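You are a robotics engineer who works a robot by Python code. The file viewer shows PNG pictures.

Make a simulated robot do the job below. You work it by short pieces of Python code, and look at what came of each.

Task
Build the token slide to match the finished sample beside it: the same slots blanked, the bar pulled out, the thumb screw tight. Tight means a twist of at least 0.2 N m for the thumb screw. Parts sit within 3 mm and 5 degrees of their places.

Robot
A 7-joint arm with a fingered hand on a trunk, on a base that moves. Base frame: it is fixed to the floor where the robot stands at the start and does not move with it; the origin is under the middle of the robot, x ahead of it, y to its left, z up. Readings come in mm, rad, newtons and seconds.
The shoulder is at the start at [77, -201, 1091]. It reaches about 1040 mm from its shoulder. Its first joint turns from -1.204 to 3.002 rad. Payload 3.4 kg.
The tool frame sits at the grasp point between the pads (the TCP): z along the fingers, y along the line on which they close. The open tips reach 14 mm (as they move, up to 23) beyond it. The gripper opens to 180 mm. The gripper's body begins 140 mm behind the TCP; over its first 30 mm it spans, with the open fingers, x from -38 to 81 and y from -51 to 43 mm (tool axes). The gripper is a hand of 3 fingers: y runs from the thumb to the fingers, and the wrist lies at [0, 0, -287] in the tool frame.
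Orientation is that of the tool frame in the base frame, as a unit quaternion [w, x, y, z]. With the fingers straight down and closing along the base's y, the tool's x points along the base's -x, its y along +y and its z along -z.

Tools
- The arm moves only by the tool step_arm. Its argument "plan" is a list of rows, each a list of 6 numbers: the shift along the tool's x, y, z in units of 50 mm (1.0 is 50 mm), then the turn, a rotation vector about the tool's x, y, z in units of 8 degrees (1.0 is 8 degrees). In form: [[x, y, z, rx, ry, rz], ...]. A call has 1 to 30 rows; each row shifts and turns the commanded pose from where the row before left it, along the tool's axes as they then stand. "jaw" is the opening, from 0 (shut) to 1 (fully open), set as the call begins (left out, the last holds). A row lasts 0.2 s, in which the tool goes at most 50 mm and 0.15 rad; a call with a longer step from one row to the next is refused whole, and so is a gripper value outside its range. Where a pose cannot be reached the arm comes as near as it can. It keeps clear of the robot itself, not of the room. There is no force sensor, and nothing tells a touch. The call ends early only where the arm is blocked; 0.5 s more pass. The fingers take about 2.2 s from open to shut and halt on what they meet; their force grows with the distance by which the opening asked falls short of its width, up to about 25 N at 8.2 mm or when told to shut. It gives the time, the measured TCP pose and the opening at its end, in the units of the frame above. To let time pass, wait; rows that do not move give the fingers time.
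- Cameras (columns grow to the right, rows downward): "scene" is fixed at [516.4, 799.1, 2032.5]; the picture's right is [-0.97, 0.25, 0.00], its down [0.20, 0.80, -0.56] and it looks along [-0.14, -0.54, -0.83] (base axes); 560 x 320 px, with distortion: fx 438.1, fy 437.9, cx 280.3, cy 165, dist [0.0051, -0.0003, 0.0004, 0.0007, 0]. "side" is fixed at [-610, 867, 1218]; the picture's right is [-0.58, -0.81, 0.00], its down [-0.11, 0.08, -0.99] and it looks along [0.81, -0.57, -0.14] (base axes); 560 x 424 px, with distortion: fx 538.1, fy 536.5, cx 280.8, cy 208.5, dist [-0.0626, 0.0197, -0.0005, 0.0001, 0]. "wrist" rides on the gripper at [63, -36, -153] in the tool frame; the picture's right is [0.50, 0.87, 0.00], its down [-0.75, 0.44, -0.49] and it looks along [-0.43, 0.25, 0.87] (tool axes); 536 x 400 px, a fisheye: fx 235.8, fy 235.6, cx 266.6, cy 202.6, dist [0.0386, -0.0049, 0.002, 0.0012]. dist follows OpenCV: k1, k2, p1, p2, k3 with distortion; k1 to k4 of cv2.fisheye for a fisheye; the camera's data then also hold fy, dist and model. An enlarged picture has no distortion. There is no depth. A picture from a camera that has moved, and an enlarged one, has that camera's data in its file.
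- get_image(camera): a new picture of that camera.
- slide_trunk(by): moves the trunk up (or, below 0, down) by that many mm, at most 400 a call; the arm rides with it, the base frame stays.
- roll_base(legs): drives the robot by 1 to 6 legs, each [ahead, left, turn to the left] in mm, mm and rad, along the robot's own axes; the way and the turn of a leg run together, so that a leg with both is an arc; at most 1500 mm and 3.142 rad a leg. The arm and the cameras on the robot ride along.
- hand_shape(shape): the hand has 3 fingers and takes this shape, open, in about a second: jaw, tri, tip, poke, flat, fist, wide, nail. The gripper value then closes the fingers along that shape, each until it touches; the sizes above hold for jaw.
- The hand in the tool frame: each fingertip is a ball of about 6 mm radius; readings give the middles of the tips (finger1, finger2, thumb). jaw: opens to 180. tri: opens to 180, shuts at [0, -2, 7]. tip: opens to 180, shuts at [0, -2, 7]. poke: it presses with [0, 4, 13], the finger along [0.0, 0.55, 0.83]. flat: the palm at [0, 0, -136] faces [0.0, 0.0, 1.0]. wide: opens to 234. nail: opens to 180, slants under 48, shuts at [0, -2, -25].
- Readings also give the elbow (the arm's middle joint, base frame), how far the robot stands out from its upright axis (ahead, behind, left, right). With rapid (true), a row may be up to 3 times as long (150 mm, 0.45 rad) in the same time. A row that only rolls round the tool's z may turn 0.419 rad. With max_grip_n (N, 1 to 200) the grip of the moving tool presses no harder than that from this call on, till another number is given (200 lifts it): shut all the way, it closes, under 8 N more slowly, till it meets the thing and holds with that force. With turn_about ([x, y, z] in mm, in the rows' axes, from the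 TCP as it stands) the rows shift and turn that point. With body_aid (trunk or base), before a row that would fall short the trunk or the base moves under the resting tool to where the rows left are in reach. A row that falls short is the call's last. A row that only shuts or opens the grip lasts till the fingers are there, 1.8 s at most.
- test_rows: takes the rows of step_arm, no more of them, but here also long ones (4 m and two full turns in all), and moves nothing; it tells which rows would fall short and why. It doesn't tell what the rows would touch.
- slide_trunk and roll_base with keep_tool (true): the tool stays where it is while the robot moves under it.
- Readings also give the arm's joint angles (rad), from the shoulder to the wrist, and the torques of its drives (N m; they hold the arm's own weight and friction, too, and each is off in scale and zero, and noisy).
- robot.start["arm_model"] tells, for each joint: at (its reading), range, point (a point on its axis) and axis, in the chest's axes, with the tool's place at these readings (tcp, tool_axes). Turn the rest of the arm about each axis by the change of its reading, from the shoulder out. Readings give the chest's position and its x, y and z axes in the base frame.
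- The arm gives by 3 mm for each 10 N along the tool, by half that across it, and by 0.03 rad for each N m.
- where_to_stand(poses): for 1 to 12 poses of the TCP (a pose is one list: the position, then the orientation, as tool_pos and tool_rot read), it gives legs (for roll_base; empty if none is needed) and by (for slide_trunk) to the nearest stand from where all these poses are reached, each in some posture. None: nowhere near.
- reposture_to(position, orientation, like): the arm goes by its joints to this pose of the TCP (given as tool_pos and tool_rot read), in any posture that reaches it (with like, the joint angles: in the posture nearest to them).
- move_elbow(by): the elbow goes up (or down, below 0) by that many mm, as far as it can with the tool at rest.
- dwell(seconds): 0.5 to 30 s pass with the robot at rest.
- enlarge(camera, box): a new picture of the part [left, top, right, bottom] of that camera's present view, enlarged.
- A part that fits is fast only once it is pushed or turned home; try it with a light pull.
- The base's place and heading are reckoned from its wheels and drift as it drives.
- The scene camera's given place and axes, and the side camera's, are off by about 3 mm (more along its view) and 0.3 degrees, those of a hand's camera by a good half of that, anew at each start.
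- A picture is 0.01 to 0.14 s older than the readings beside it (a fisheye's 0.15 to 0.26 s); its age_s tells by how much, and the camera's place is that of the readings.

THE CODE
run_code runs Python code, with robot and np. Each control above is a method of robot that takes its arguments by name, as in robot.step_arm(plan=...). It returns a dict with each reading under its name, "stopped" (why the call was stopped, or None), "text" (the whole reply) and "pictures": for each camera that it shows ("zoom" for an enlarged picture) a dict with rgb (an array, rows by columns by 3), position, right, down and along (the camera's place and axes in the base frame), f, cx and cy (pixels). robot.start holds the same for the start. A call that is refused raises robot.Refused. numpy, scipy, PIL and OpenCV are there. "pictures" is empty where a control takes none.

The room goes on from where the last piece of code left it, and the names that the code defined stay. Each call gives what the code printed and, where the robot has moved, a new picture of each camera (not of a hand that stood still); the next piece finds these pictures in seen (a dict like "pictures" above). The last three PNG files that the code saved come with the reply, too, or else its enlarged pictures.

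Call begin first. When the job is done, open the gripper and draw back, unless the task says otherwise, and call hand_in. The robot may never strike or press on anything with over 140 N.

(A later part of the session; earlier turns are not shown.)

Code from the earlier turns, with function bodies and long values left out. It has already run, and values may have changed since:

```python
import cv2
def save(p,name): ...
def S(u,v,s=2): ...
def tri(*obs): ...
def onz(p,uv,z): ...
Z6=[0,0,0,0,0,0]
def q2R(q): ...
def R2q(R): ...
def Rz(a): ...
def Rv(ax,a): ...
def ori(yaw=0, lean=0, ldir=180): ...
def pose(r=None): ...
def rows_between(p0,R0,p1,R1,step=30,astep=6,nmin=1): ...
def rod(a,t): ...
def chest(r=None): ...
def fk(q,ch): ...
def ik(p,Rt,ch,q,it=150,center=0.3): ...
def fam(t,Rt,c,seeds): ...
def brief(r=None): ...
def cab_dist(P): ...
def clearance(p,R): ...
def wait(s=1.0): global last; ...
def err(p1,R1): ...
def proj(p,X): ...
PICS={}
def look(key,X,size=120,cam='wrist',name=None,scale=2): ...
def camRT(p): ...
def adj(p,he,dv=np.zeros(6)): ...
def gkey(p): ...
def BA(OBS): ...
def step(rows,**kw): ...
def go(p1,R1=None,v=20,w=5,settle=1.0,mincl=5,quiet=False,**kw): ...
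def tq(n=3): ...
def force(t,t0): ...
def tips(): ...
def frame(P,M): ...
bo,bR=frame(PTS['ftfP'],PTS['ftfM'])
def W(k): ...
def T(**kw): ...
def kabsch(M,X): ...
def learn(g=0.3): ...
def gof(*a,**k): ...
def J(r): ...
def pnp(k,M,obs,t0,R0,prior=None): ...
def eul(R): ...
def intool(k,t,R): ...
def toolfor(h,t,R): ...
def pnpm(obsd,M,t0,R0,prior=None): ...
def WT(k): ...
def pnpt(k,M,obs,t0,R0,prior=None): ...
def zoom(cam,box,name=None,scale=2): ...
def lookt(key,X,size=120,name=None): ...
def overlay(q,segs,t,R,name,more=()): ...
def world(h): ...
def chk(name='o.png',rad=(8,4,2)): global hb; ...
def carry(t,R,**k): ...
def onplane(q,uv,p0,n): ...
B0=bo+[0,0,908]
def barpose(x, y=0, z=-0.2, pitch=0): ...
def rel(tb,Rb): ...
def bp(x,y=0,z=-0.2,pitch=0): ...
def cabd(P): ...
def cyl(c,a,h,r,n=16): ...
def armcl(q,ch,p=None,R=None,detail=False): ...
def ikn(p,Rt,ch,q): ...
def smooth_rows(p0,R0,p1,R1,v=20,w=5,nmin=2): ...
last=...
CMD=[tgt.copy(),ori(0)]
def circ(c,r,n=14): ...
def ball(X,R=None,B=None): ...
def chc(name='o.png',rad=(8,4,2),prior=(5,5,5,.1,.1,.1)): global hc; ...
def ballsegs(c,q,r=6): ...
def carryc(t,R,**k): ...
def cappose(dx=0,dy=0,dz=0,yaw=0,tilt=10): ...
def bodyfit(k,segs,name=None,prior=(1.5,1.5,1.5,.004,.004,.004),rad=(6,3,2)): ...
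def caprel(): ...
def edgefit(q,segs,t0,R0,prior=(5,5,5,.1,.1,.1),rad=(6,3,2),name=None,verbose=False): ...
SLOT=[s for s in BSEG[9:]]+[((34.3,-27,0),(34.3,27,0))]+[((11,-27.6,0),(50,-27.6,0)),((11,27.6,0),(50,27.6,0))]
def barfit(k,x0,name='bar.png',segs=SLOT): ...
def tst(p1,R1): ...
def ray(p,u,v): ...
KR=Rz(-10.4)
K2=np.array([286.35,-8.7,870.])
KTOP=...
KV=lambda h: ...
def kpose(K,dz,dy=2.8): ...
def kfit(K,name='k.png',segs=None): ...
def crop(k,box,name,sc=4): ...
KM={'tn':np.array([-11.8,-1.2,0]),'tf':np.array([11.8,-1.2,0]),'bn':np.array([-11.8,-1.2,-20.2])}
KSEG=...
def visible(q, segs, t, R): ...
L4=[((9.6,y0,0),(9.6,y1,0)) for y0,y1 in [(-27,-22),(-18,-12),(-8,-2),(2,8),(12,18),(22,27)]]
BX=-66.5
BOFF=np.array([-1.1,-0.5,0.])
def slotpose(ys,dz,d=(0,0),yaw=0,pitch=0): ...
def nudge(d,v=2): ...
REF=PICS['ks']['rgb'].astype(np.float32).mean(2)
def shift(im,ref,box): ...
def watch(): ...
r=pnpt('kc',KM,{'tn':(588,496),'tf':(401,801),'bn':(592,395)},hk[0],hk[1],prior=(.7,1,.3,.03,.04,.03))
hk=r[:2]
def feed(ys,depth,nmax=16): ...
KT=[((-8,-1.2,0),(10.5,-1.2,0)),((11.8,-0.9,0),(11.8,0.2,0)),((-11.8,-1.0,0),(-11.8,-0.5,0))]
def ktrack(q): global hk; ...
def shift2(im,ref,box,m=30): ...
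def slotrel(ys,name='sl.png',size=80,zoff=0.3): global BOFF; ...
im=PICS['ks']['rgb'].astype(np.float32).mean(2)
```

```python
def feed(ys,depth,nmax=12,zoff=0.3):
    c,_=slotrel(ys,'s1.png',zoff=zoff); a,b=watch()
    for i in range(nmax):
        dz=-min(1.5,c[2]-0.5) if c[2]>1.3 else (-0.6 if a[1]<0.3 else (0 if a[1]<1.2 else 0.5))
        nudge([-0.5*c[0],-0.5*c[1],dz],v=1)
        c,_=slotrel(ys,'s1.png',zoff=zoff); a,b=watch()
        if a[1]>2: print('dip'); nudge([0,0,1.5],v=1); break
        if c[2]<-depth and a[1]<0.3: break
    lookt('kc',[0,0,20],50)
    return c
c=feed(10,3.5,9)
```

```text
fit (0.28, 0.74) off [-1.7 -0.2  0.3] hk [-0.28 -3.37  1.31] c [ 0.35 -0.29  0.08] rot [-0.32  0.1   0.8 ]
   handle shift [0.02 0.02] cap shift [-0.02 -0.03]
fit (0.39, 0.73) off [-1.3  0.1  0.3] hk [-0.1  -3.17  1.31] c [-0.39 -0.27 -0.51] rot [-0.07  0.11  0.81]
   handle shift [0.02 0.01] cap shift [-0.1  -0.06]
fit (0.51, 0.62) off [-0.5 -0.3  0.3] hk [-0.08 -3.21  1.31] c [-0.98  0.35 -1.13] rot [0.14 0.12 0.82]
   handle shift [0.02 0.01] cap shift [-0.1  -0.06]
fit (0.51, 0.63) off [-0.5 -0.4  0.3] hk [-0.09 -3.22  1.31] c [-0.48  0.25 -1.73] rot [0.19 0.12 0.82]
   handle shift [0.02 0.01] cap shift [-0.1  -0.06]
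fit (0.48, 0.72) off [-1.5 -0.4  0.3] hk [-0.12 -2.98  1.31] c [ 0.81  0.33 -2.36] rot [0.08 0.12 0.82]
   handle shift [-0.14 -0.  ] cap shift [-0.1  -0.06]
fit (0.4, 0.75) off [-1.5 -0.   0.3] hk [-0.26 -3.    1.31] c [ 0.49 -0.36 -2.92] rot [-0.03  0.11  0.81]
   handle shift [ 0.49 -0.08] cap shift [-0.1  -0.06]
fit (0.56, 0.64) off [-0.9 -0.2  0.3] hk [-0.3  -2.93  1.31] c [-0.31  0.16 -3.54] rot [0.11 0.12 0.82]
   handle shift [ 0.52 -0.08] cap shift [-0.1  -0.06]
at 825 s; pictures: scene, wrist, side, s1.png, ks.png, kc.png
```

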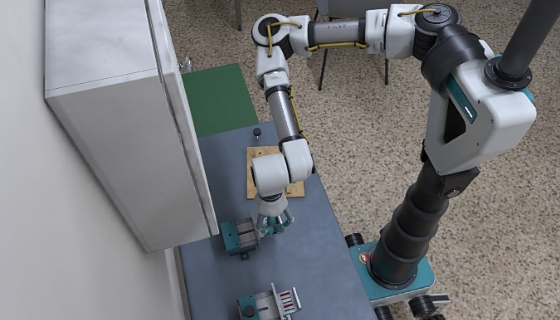

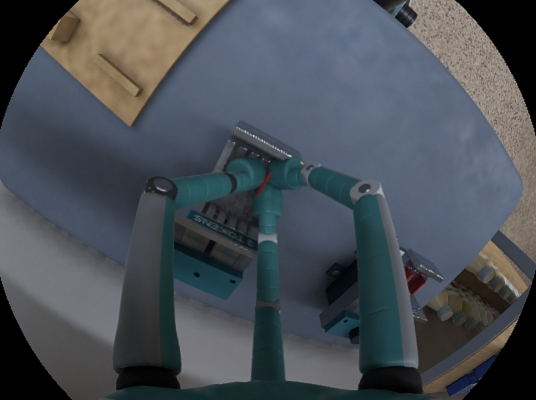

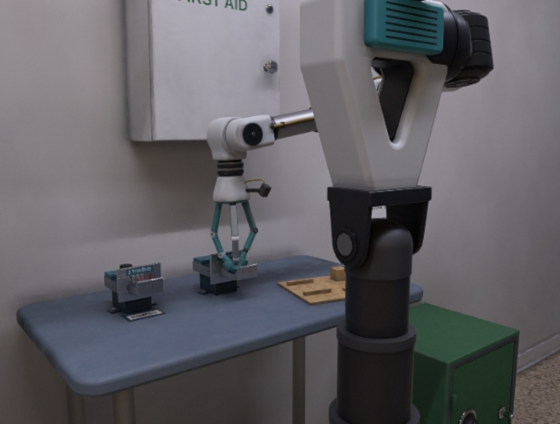

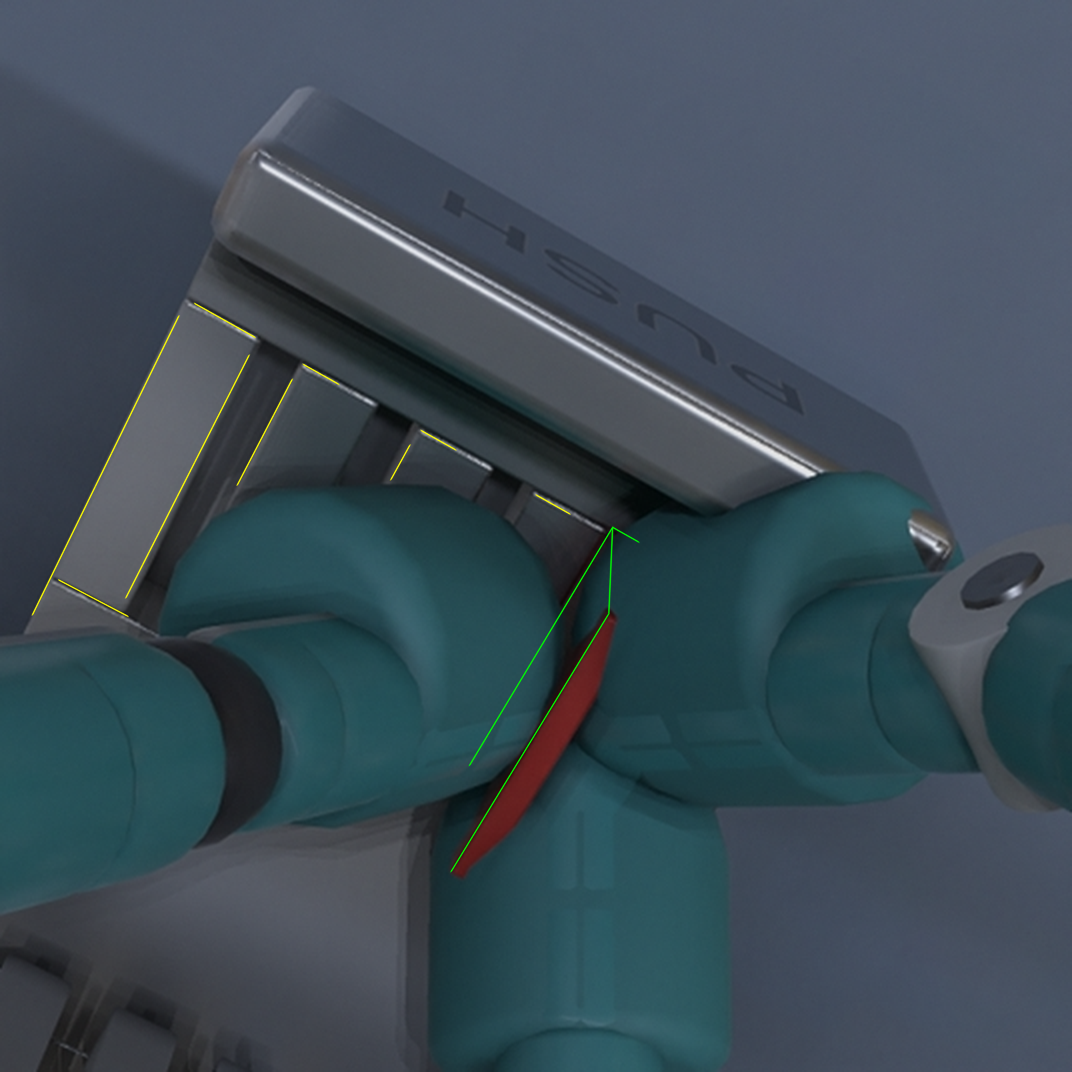

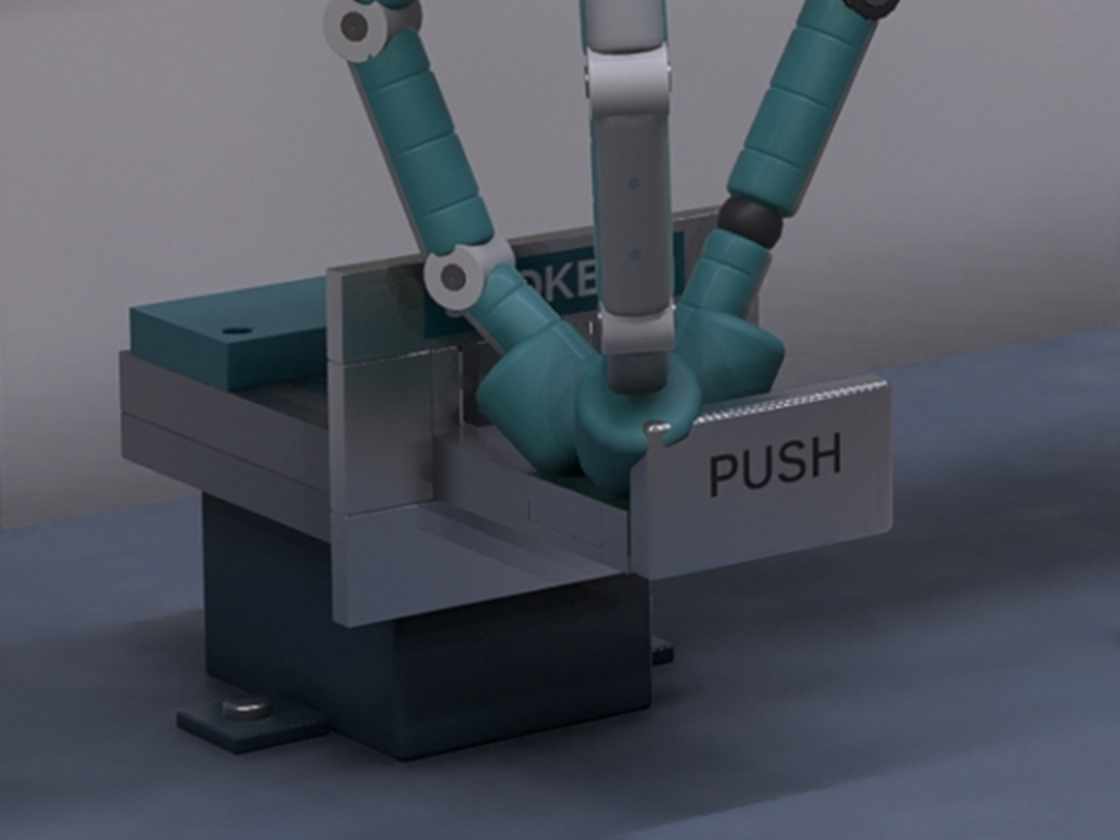

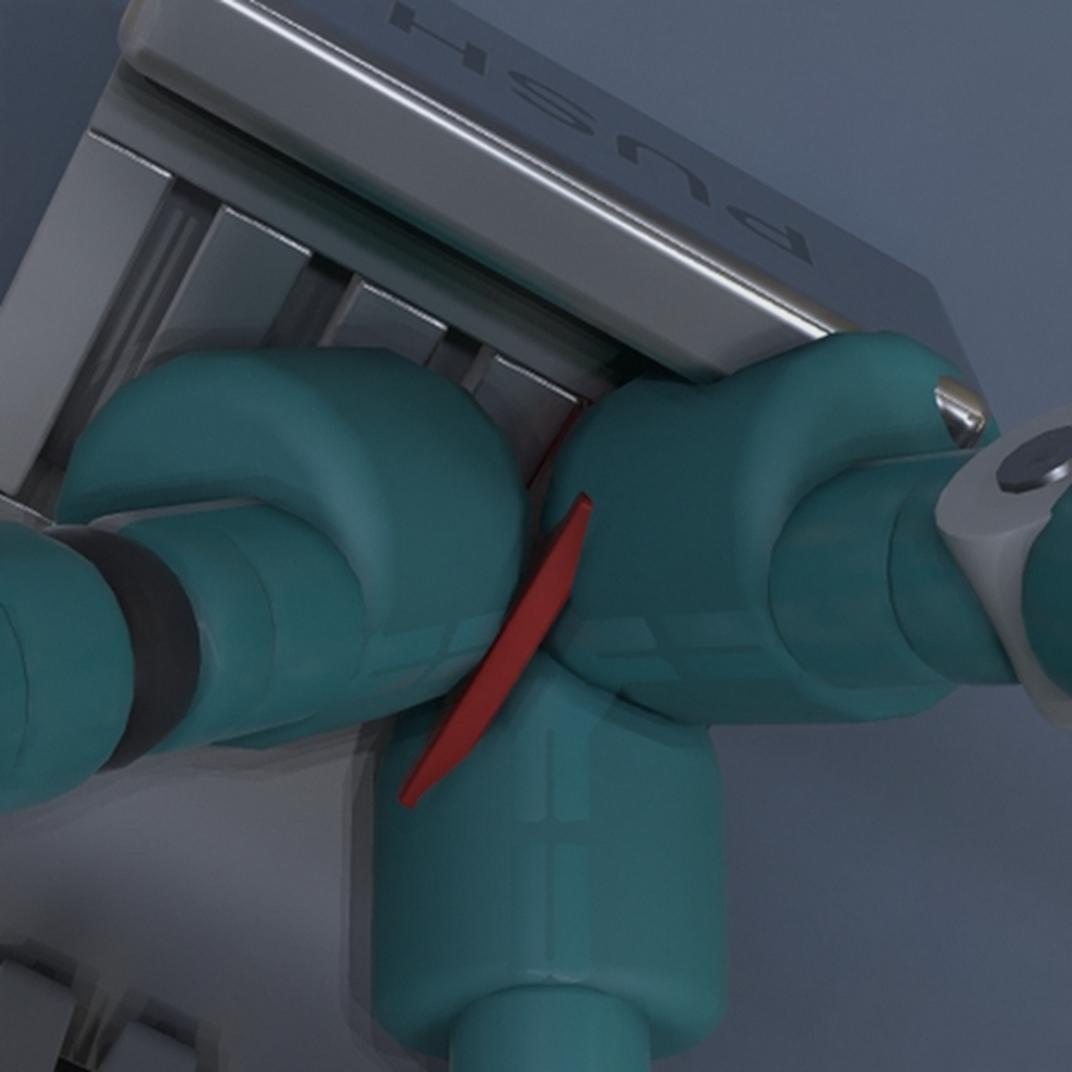

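```python
step([Z6]*4,jaw=J(11.5)); wait(0.8); watch(); print(last['fingertips'])
lookt('kd',[0,0,20],50)
```

```text
handle shift [0.75 1.39] cap shift [-0.11 -0.32]
[[8.8, 5.6, 6.7], [-9.3, 5.2, 6.9], [0.4, -12.0, 6.8]]
at 827 s; pictures: scene, wrist, side, ks.png, kd.png
```

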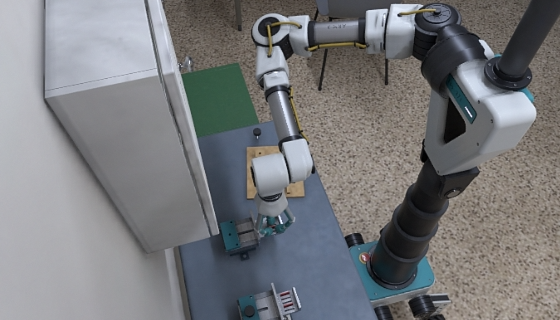

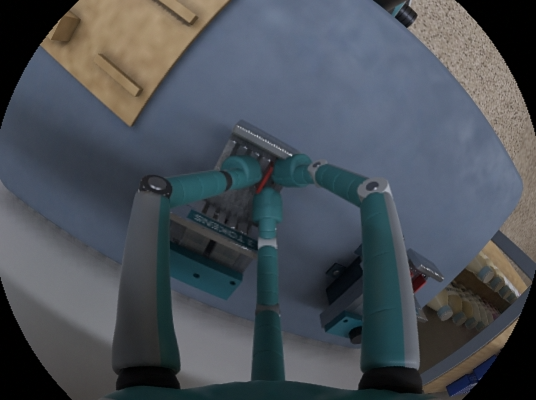

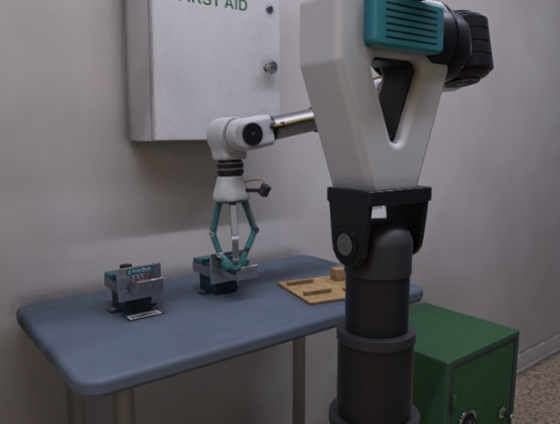

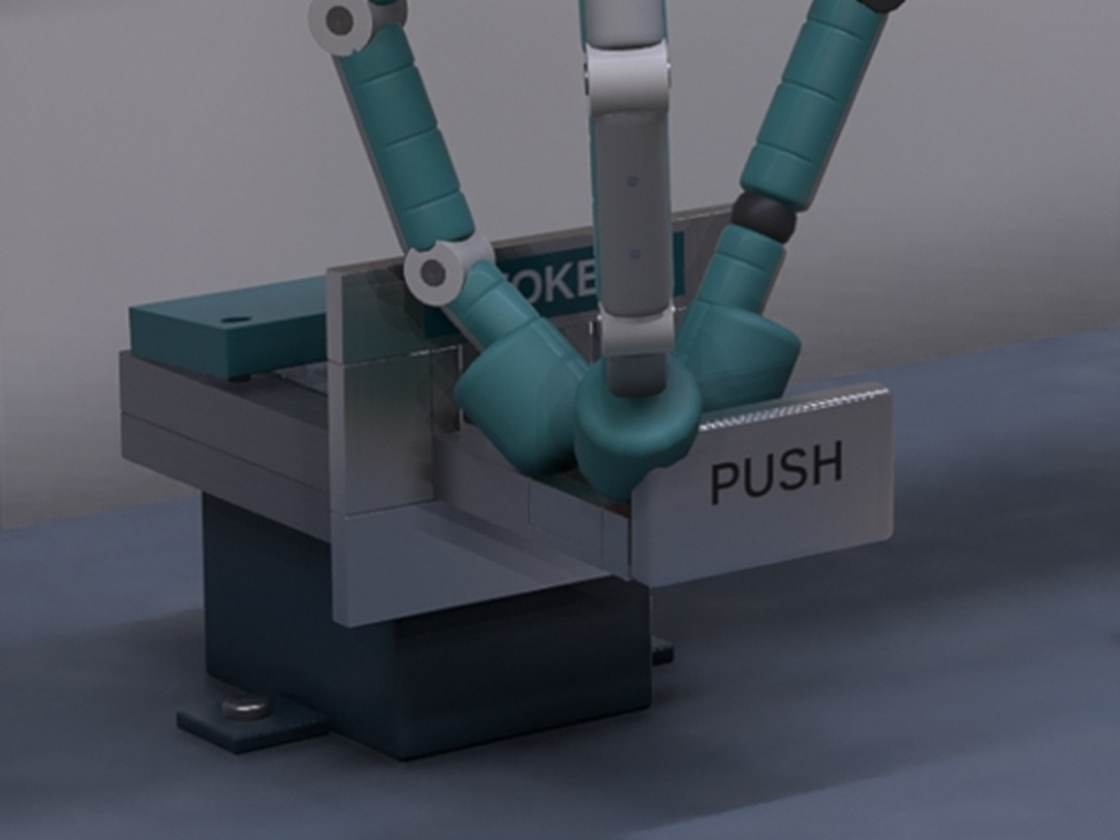

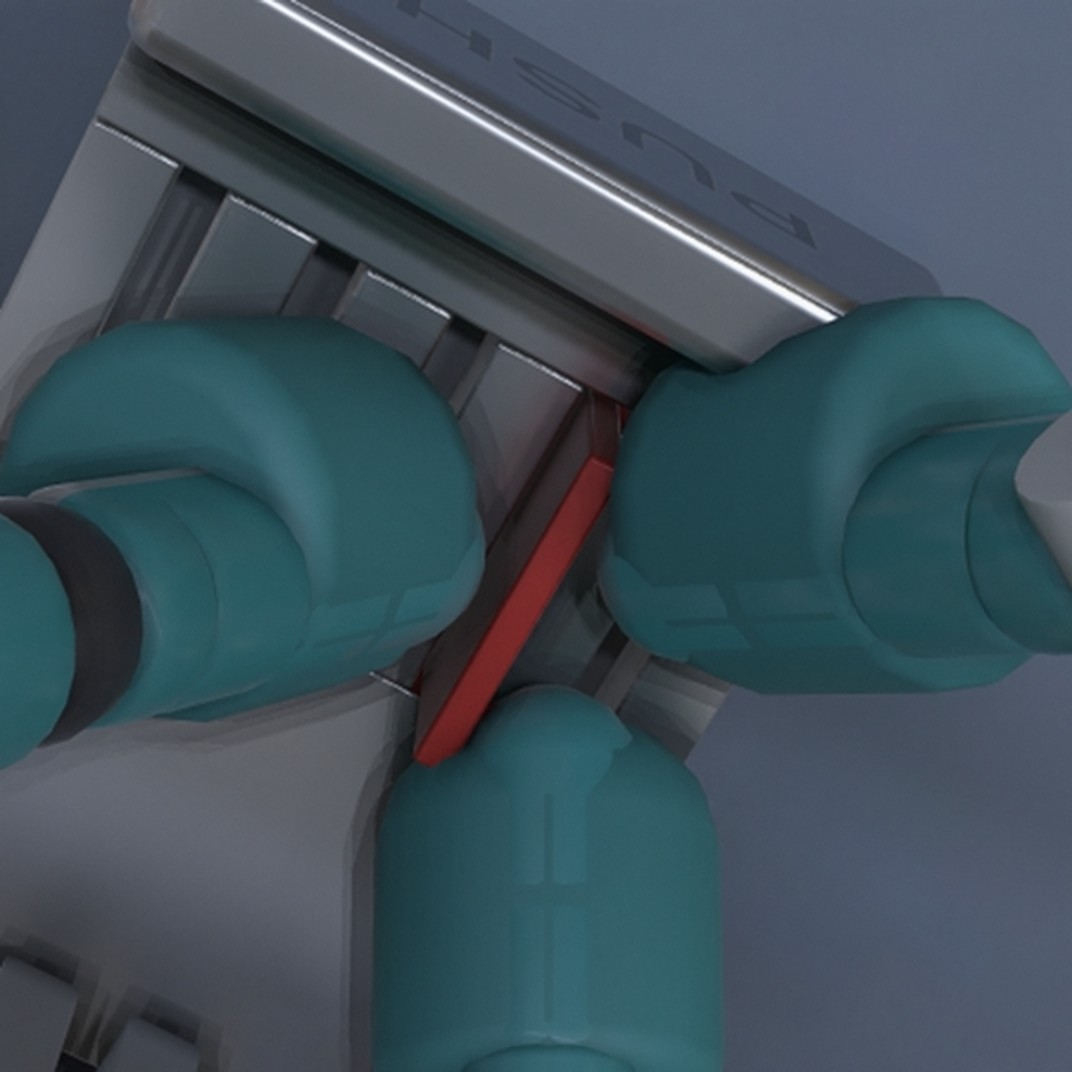

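```python
nudge([0,0,4],v=1); watch(); nudge([0,0,16],v=4); watch()
step([Z6],jaw=J(22)); gof(B0+bR@[-45,10,48],v=6)
lookt('b1',[0,0,40],110); fb,h=barfit('b1',-67,segs=visible(WT('b1'),SLOT+L4,CMD[1].T@(B0+BOFF+bR@[BX,0,-0.3]-CMD[0]),CMD[1].T@bR))
watch()
```

```text
handle shift [ 0.8  -0.06] cap shift [-0.   -0.02]
   handle shift [ 0.8  -0.06] cap shift [ 0.01 -0.02]
go [413.2 275.9 956. ] err [-0.9 -0.2  1. ] [ 0.18  0.12 -0.14] cl 92 q [ 1.43  0.51 -1.73  2.06  1.37 -1.46 -0.04] elb [ 321.  -63. 1306.] w 30.7
body fit (0.49, 0.23) body origin [-0.7  0.9  1.4] bar fit (0.38, 0.82) bar in body [-66.5  -1.7  -0.6] [ 0.41  0.   -0.07]
   handle shift [ 0.8  -0.06] cap shift [ 0.01 -0.02]
at 835 s; pictures: scene, wrist, side, b1.png, bar.png, ks.png
```

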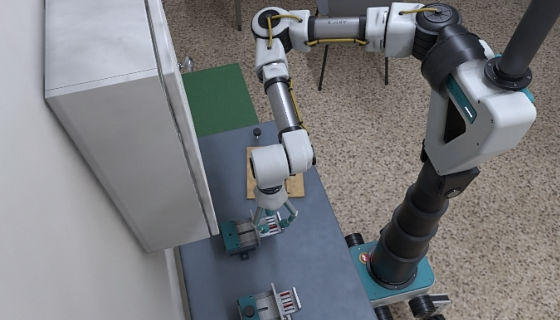

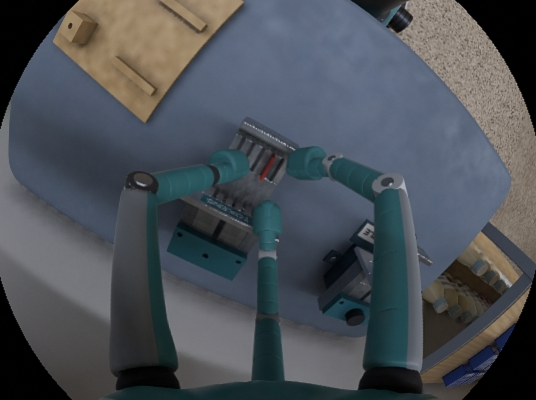

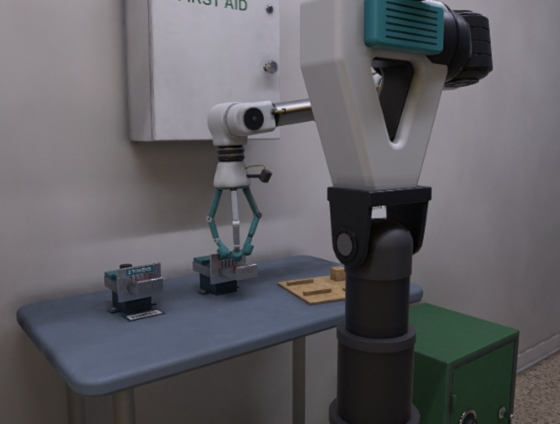

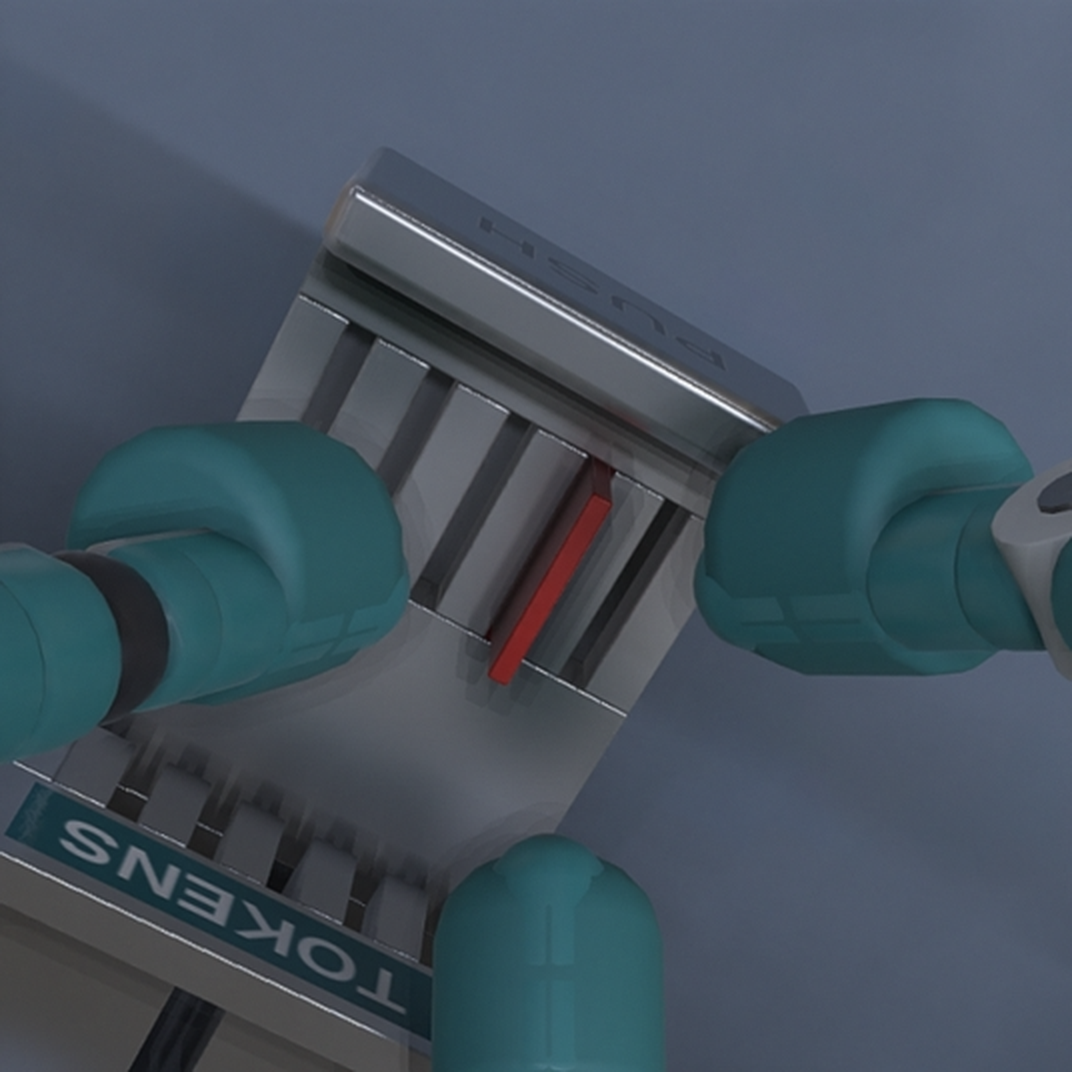

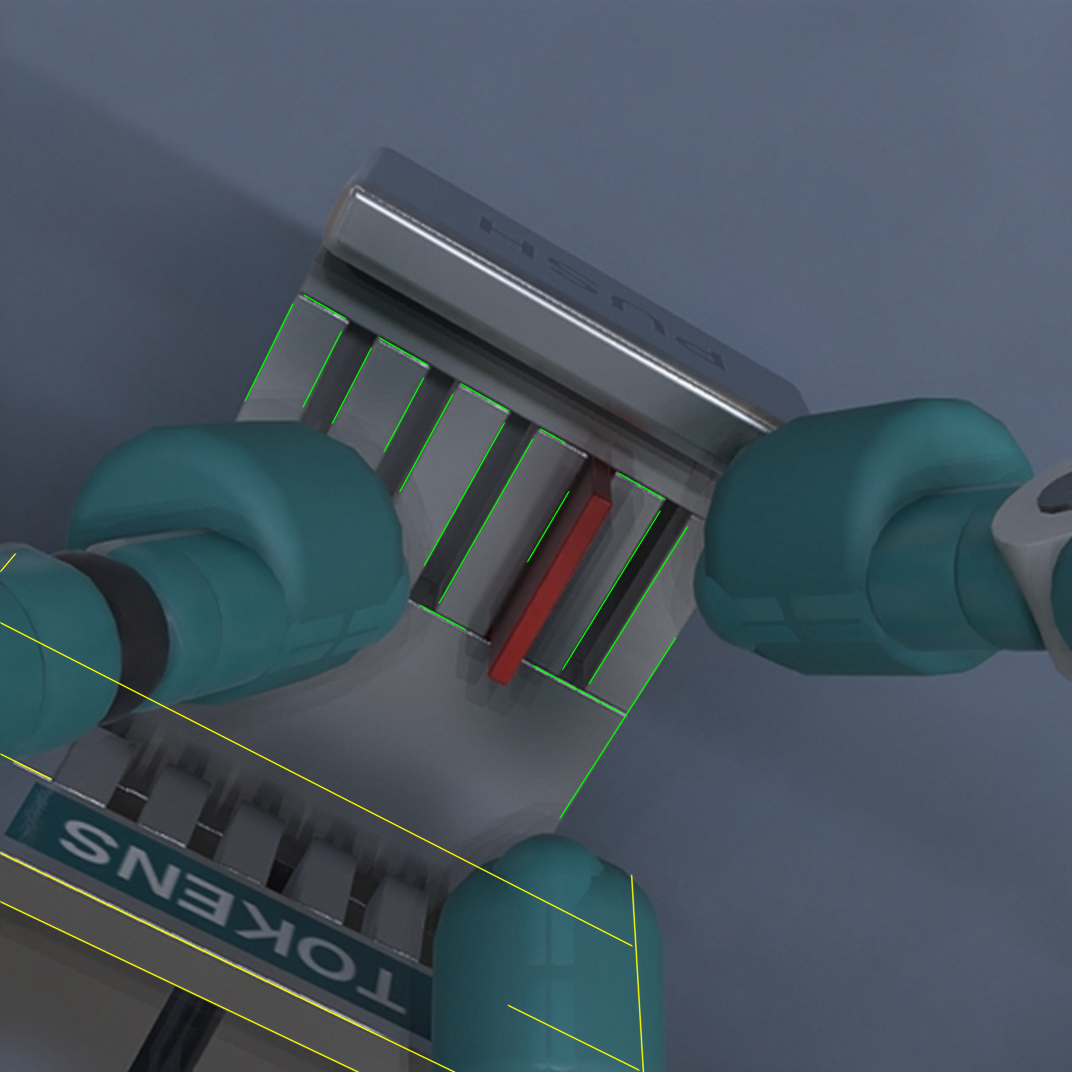

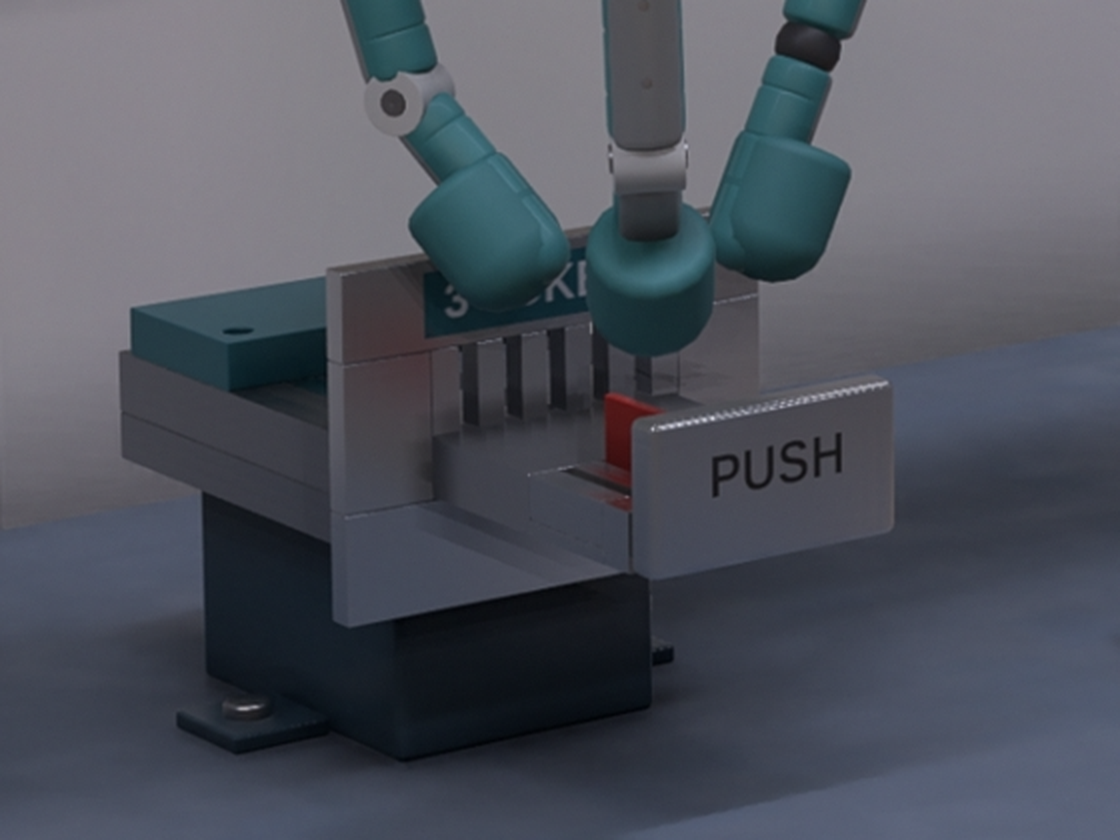

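```python
q=WT('b1'); hb=h
k1=edgefit(q,KTOP+KV(11),hb[0]+hb[1]@[21.95,10,12.7],hb[1],prior=(.5,.7,1,.1,.03,.03),rad=(4,2))
print('blank1 in bar',(hb[1].T@(k1[0]-hb[0])).round(1),eul(hb[1].T@k1[1]),k1[2])
gof(B0+bR@[-45,10,70],v=10)
step([Z6],jaw=J(20))
gof([335,130,965],ori(-10.4),v=25,w=4)
gof(*kpose(K2,40),v=20); gof(*kpose(K2,18),v=8)
hk=kfit(K2)
```

```text
blank1 in bar [21.7 10.1 12.3] [ 0.93  0.31 -0.87] (0.17, 0.89)
go [413.2 275.9 978. ] err [ 1.4  0.5 -1.6] [ 0.15  0.1  -0.12] cl 92 q [ 1.46  0.51 -1.7   2.07  1.41 -1.49 -0.04] elb [ 323.  -64. 1314.] w 30.7
go [335. 130. 965.] err [ 1.5  1.3 -0.7] [-0.08  0.35 -0.04] cl 94 q [ 1.41  0.98 -1.78  2.44  1.25 -1.43  0.1 ] elb [ 211. -206. 1317.] w 27.0
go [286.9  -5.9 910. ] err [-0.7 -1.5  1. ] [-0.08  0.35 -0.04] cl 166 q [ 1.27  1.38 -1.85  2.47  1.06 -1.28 -0.21] elb [  72. -272. 1320.] w 27.0
go [286.9  -5.9 888. ] err [ 0.1 -1.6  0.3] [-0.08  0.35 -0.04] cl 215 q [ 1.22  1.35 -1.87  2.43  1.01 -1.24 -0.2 ] elb [  76. -272. 1312.] w 27.0
blank in tool [ 0.95 -1.63 18.39] [-179.37    0.04  179.98] (0.32, 0.89) world-K [-0.7  0.8 -0.3] [[17.0, 10.7, 6.8], [-17.5, 10.1, 6.7], [-0.2, -21.9, 7.1]]
at 848 s; pictures: scene, wrist, side, k.png
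```

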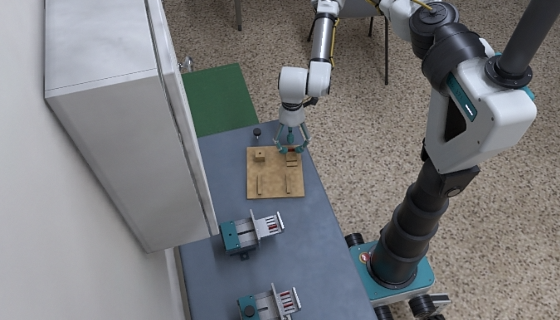

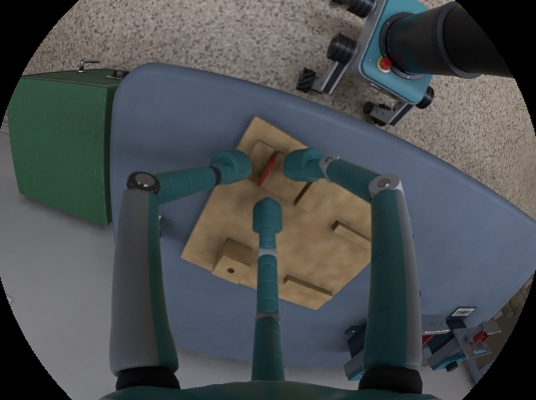

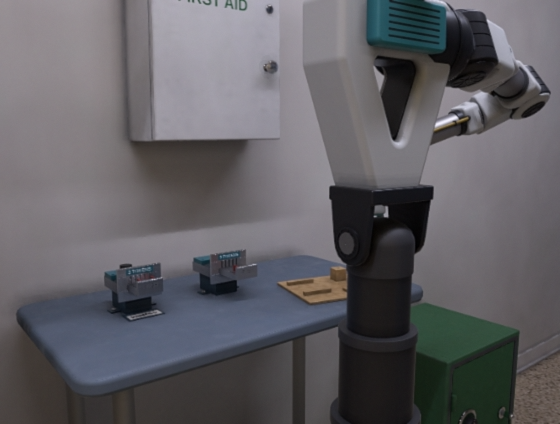

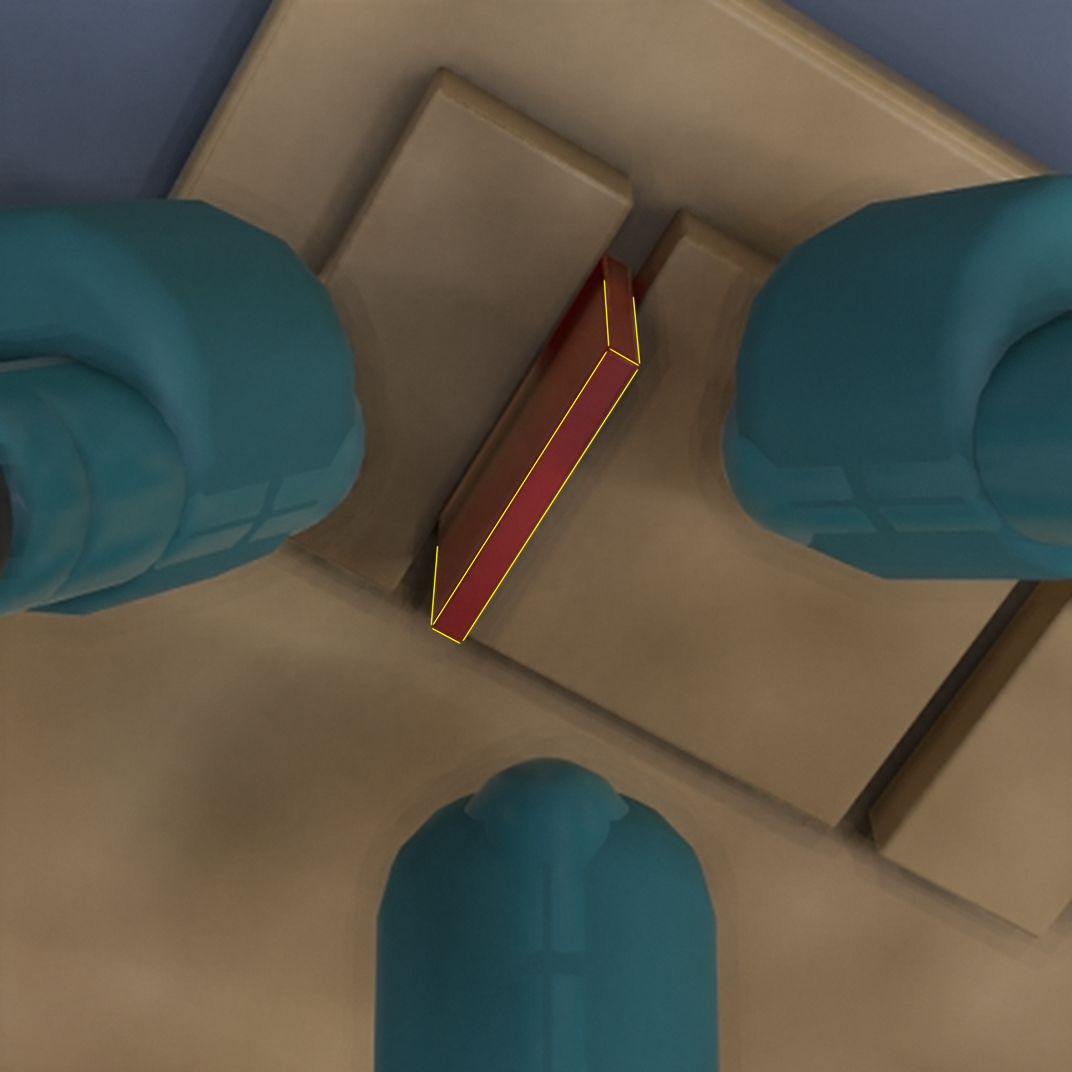

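```python
go(CMD[0]+KR@[0,1.1,-15.6],v=5)
hk=kfit(K2,'k1.png')
for i in range(3):
    d=hk[0]-[1.0,-3.0,hk[0][2]]
    if np.abs(d).max()<0.6: break
    go(CMD[0]+CMD[1]@d*0.7,v=1,quiet=True); hk=kfit(K2,'k1.png')
step([Z6]*3,jaw=J(13.5)); wait(0.5)
step([Z6]*6,jaw=0,max_grip_n=5); wait(1.5)
lookt('ka',[0,0,12],60); print(last['fingertips'],last['gripper_width'])
```

```text
go [287.1  -5.3 872.5] err [-2.1  0.3  1.4] [-0.07  0.29 -0.03] cl 216 q [ 1.2   1.33 -1.88  2.41  0.97 -1.22 -0.18] elb [  87. -271. 1306.] w 27.0
blank in tool [ 1.19 -4.36  3.19] [-179.7   -0.1 -180. ] (0.46, 0.72) world-K [-1.2 -0.7 -0.7] [[17.0, 10.7, 6.8], [-17.5, 10.1, 6.7], [-0.2, -21.9, 7.1]]
blank in tool [ 0.35 -1.95  3.07] [-179.62   -0.04  179.96] (0.41, 0.82) world-K [-0.3  0.6 -0.6] [[17.0, 10.7, 6.8], [-17.5, 10.1, 6.7], [-0.2, -21.9, 7.1]]
blank in tool [ 1.   -2.48  3.19] [-179.59   -0.05  179.96] (0.44, 0.75) world-K [-0.4  0.8 -0.7] [[17.0, 10.7, 6.8], [-17.5, 10.1, 6.7], [-0.2, -21.9, 7.1]]
[[4.7, 3.7, 7.5], [-4.9, 4.6, 7.0], [-0.2, -7.3, 8.0]] 0.2
at 858 s; pictures: scene, wrist, side, k.png, k1.png, ka.png
```

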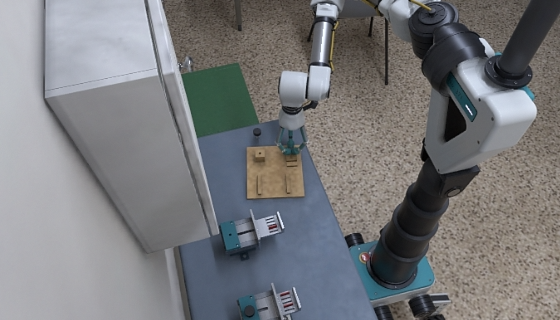

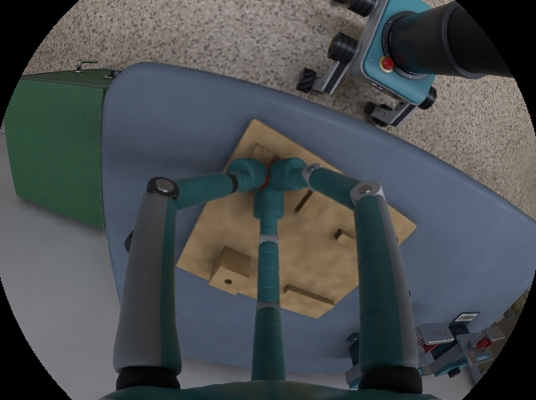

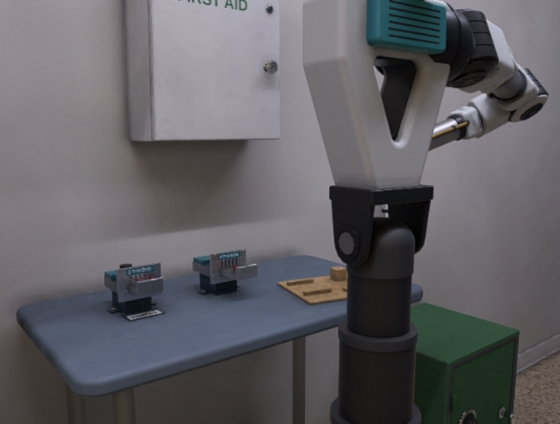

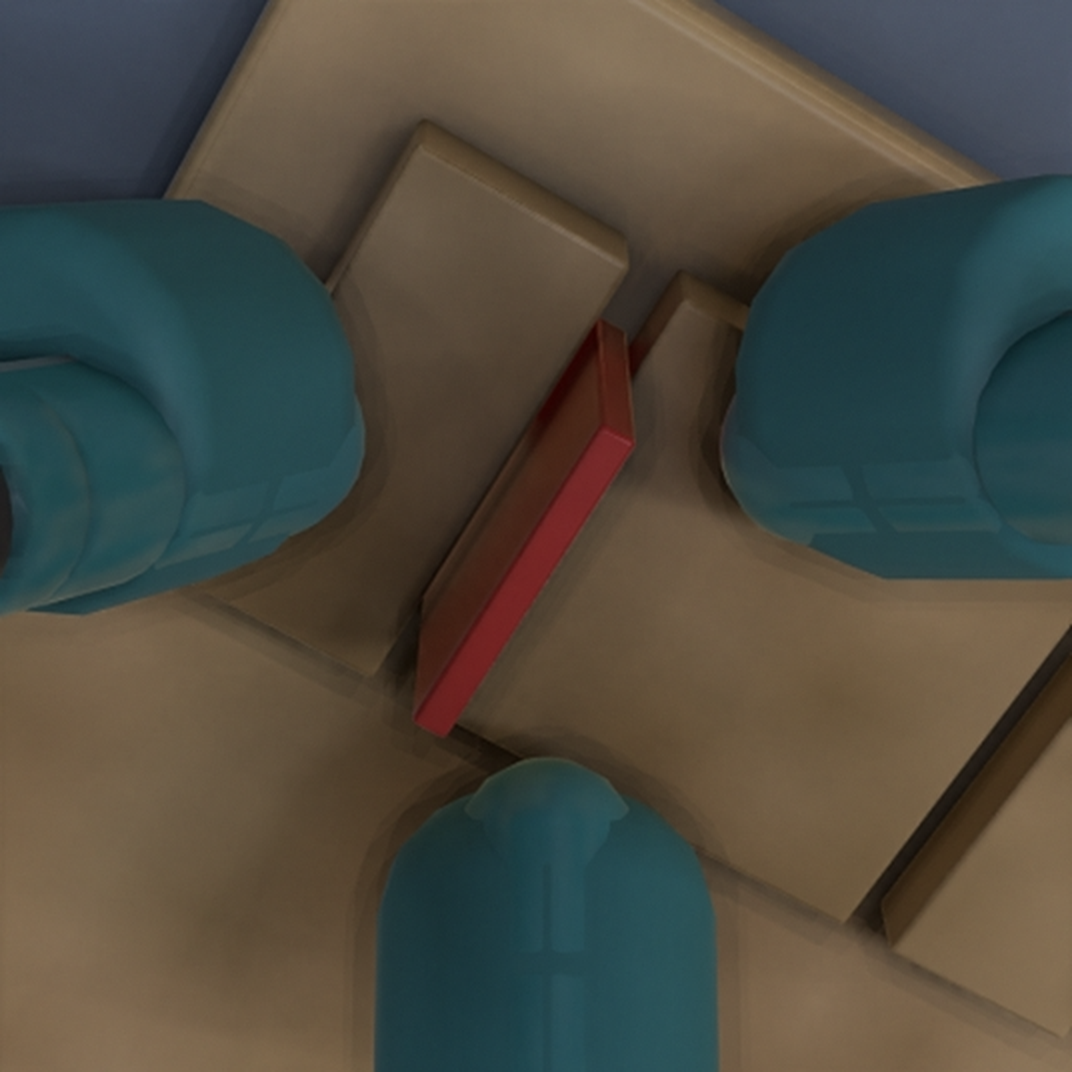

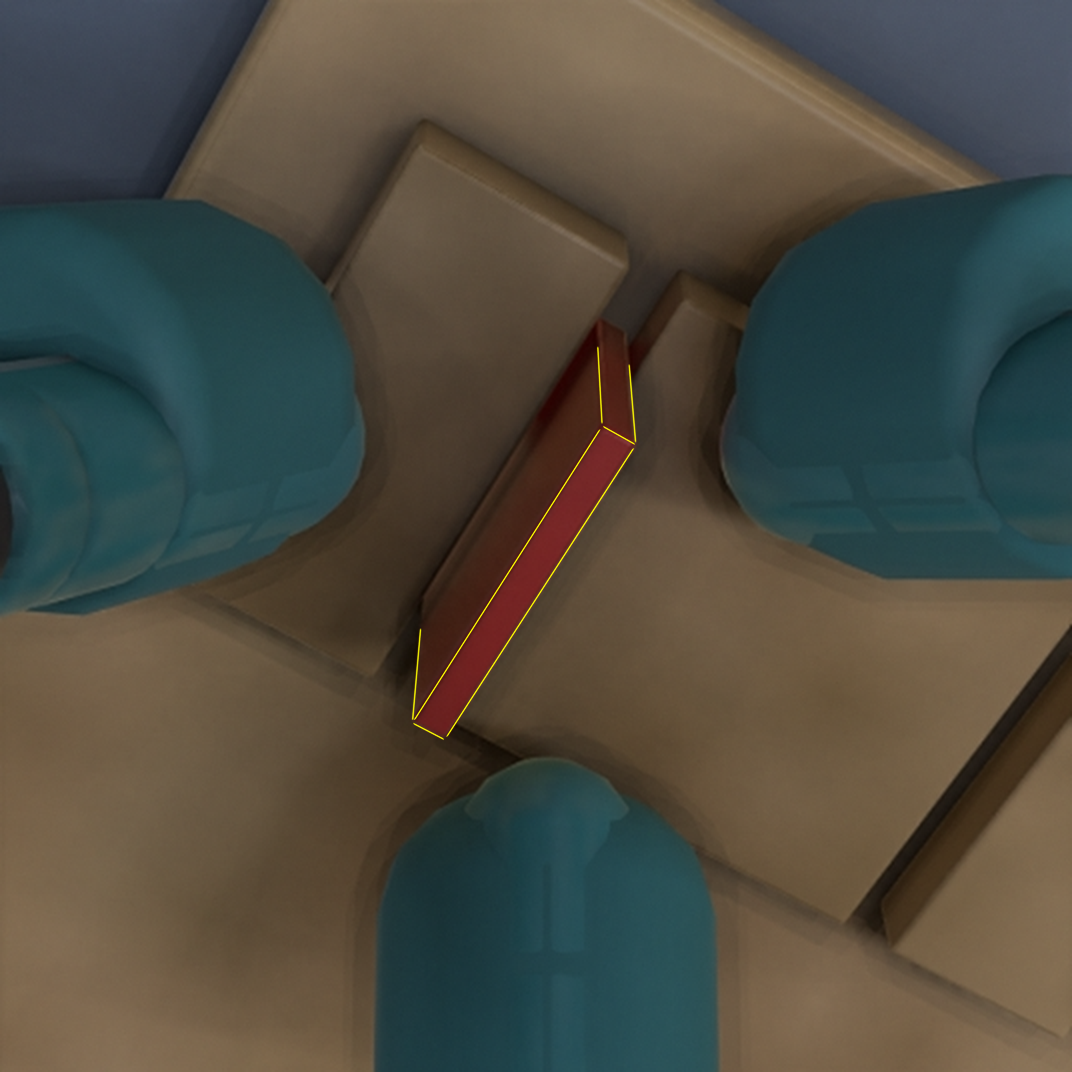

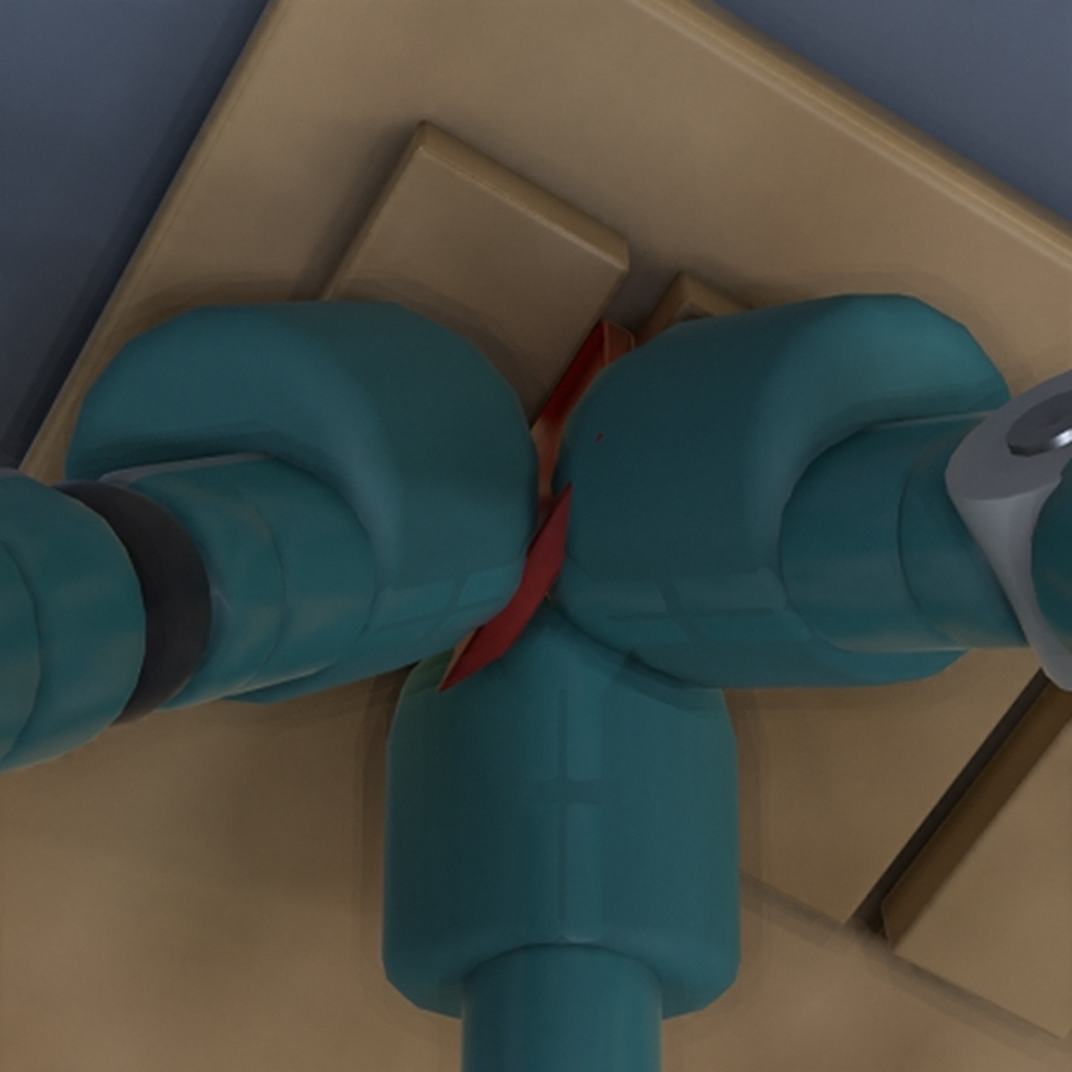

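```python
go(CMD[0]+[0,0,14],v=4); lookt('ka',[0,0,12],60)
gof(CMD[0]+[0,0,30],v=10)
gof([335,130,965],v=20,w=4)
gof(B0+bR@[-45,-17,62],ori(2.91),v=20,w=3)
lookt('kc',[0,0,20],50); crop('kc',(400,300,760,760),'c1.png',2)
print(last['fingertips'],last['gripper_width'])
```

```text
go [287.4  -5.6 886.5] err [-0.9 -0.7  0.9] [-0.07  0.29 -0.03] cl 215 q [ 1.21  1.35 -1.86  2.43  1.   -1.24 -0.19] elb [  79. -272. 1312.] w 0.2
go [287.4  -5.6 916.5] err [-1.3 -0.8  1.1] [-0.07  0.29 -0.03] cl 214 q [ 1.25  1.38 -1.82  2.48  1.08 -1.3  -0.21] elb [  68. -276. 1323.] w 0.2
go [335. 130. 965.] err [ 0.3 -1.   0.2] [-0.06  0.24 -0.03] cl 165 q [ 1.41  0.98 -1.77  2.44  1.25 -1.43  0.1 ] elb [ 212. -207. 1314.] w 0.2
go [414.5 248.9 970. ] err [-0.6  1.2 -0.3] [ 0.01 -0.57 -0.05] cl 96 q [ 1.45  0.61 -1.73  2.14  1.35 -1.44 -0.06] elb [ 305.  -98. 1310.] w 0.2
[[4.7, 3.7, 7.5], [-4.9, 4.6, 7.0], [-0.2, -7.3, 8.0]] 0.2
at 871 s; pictures: scene, wrist, side, ka.png, kc.png, c1.png
```

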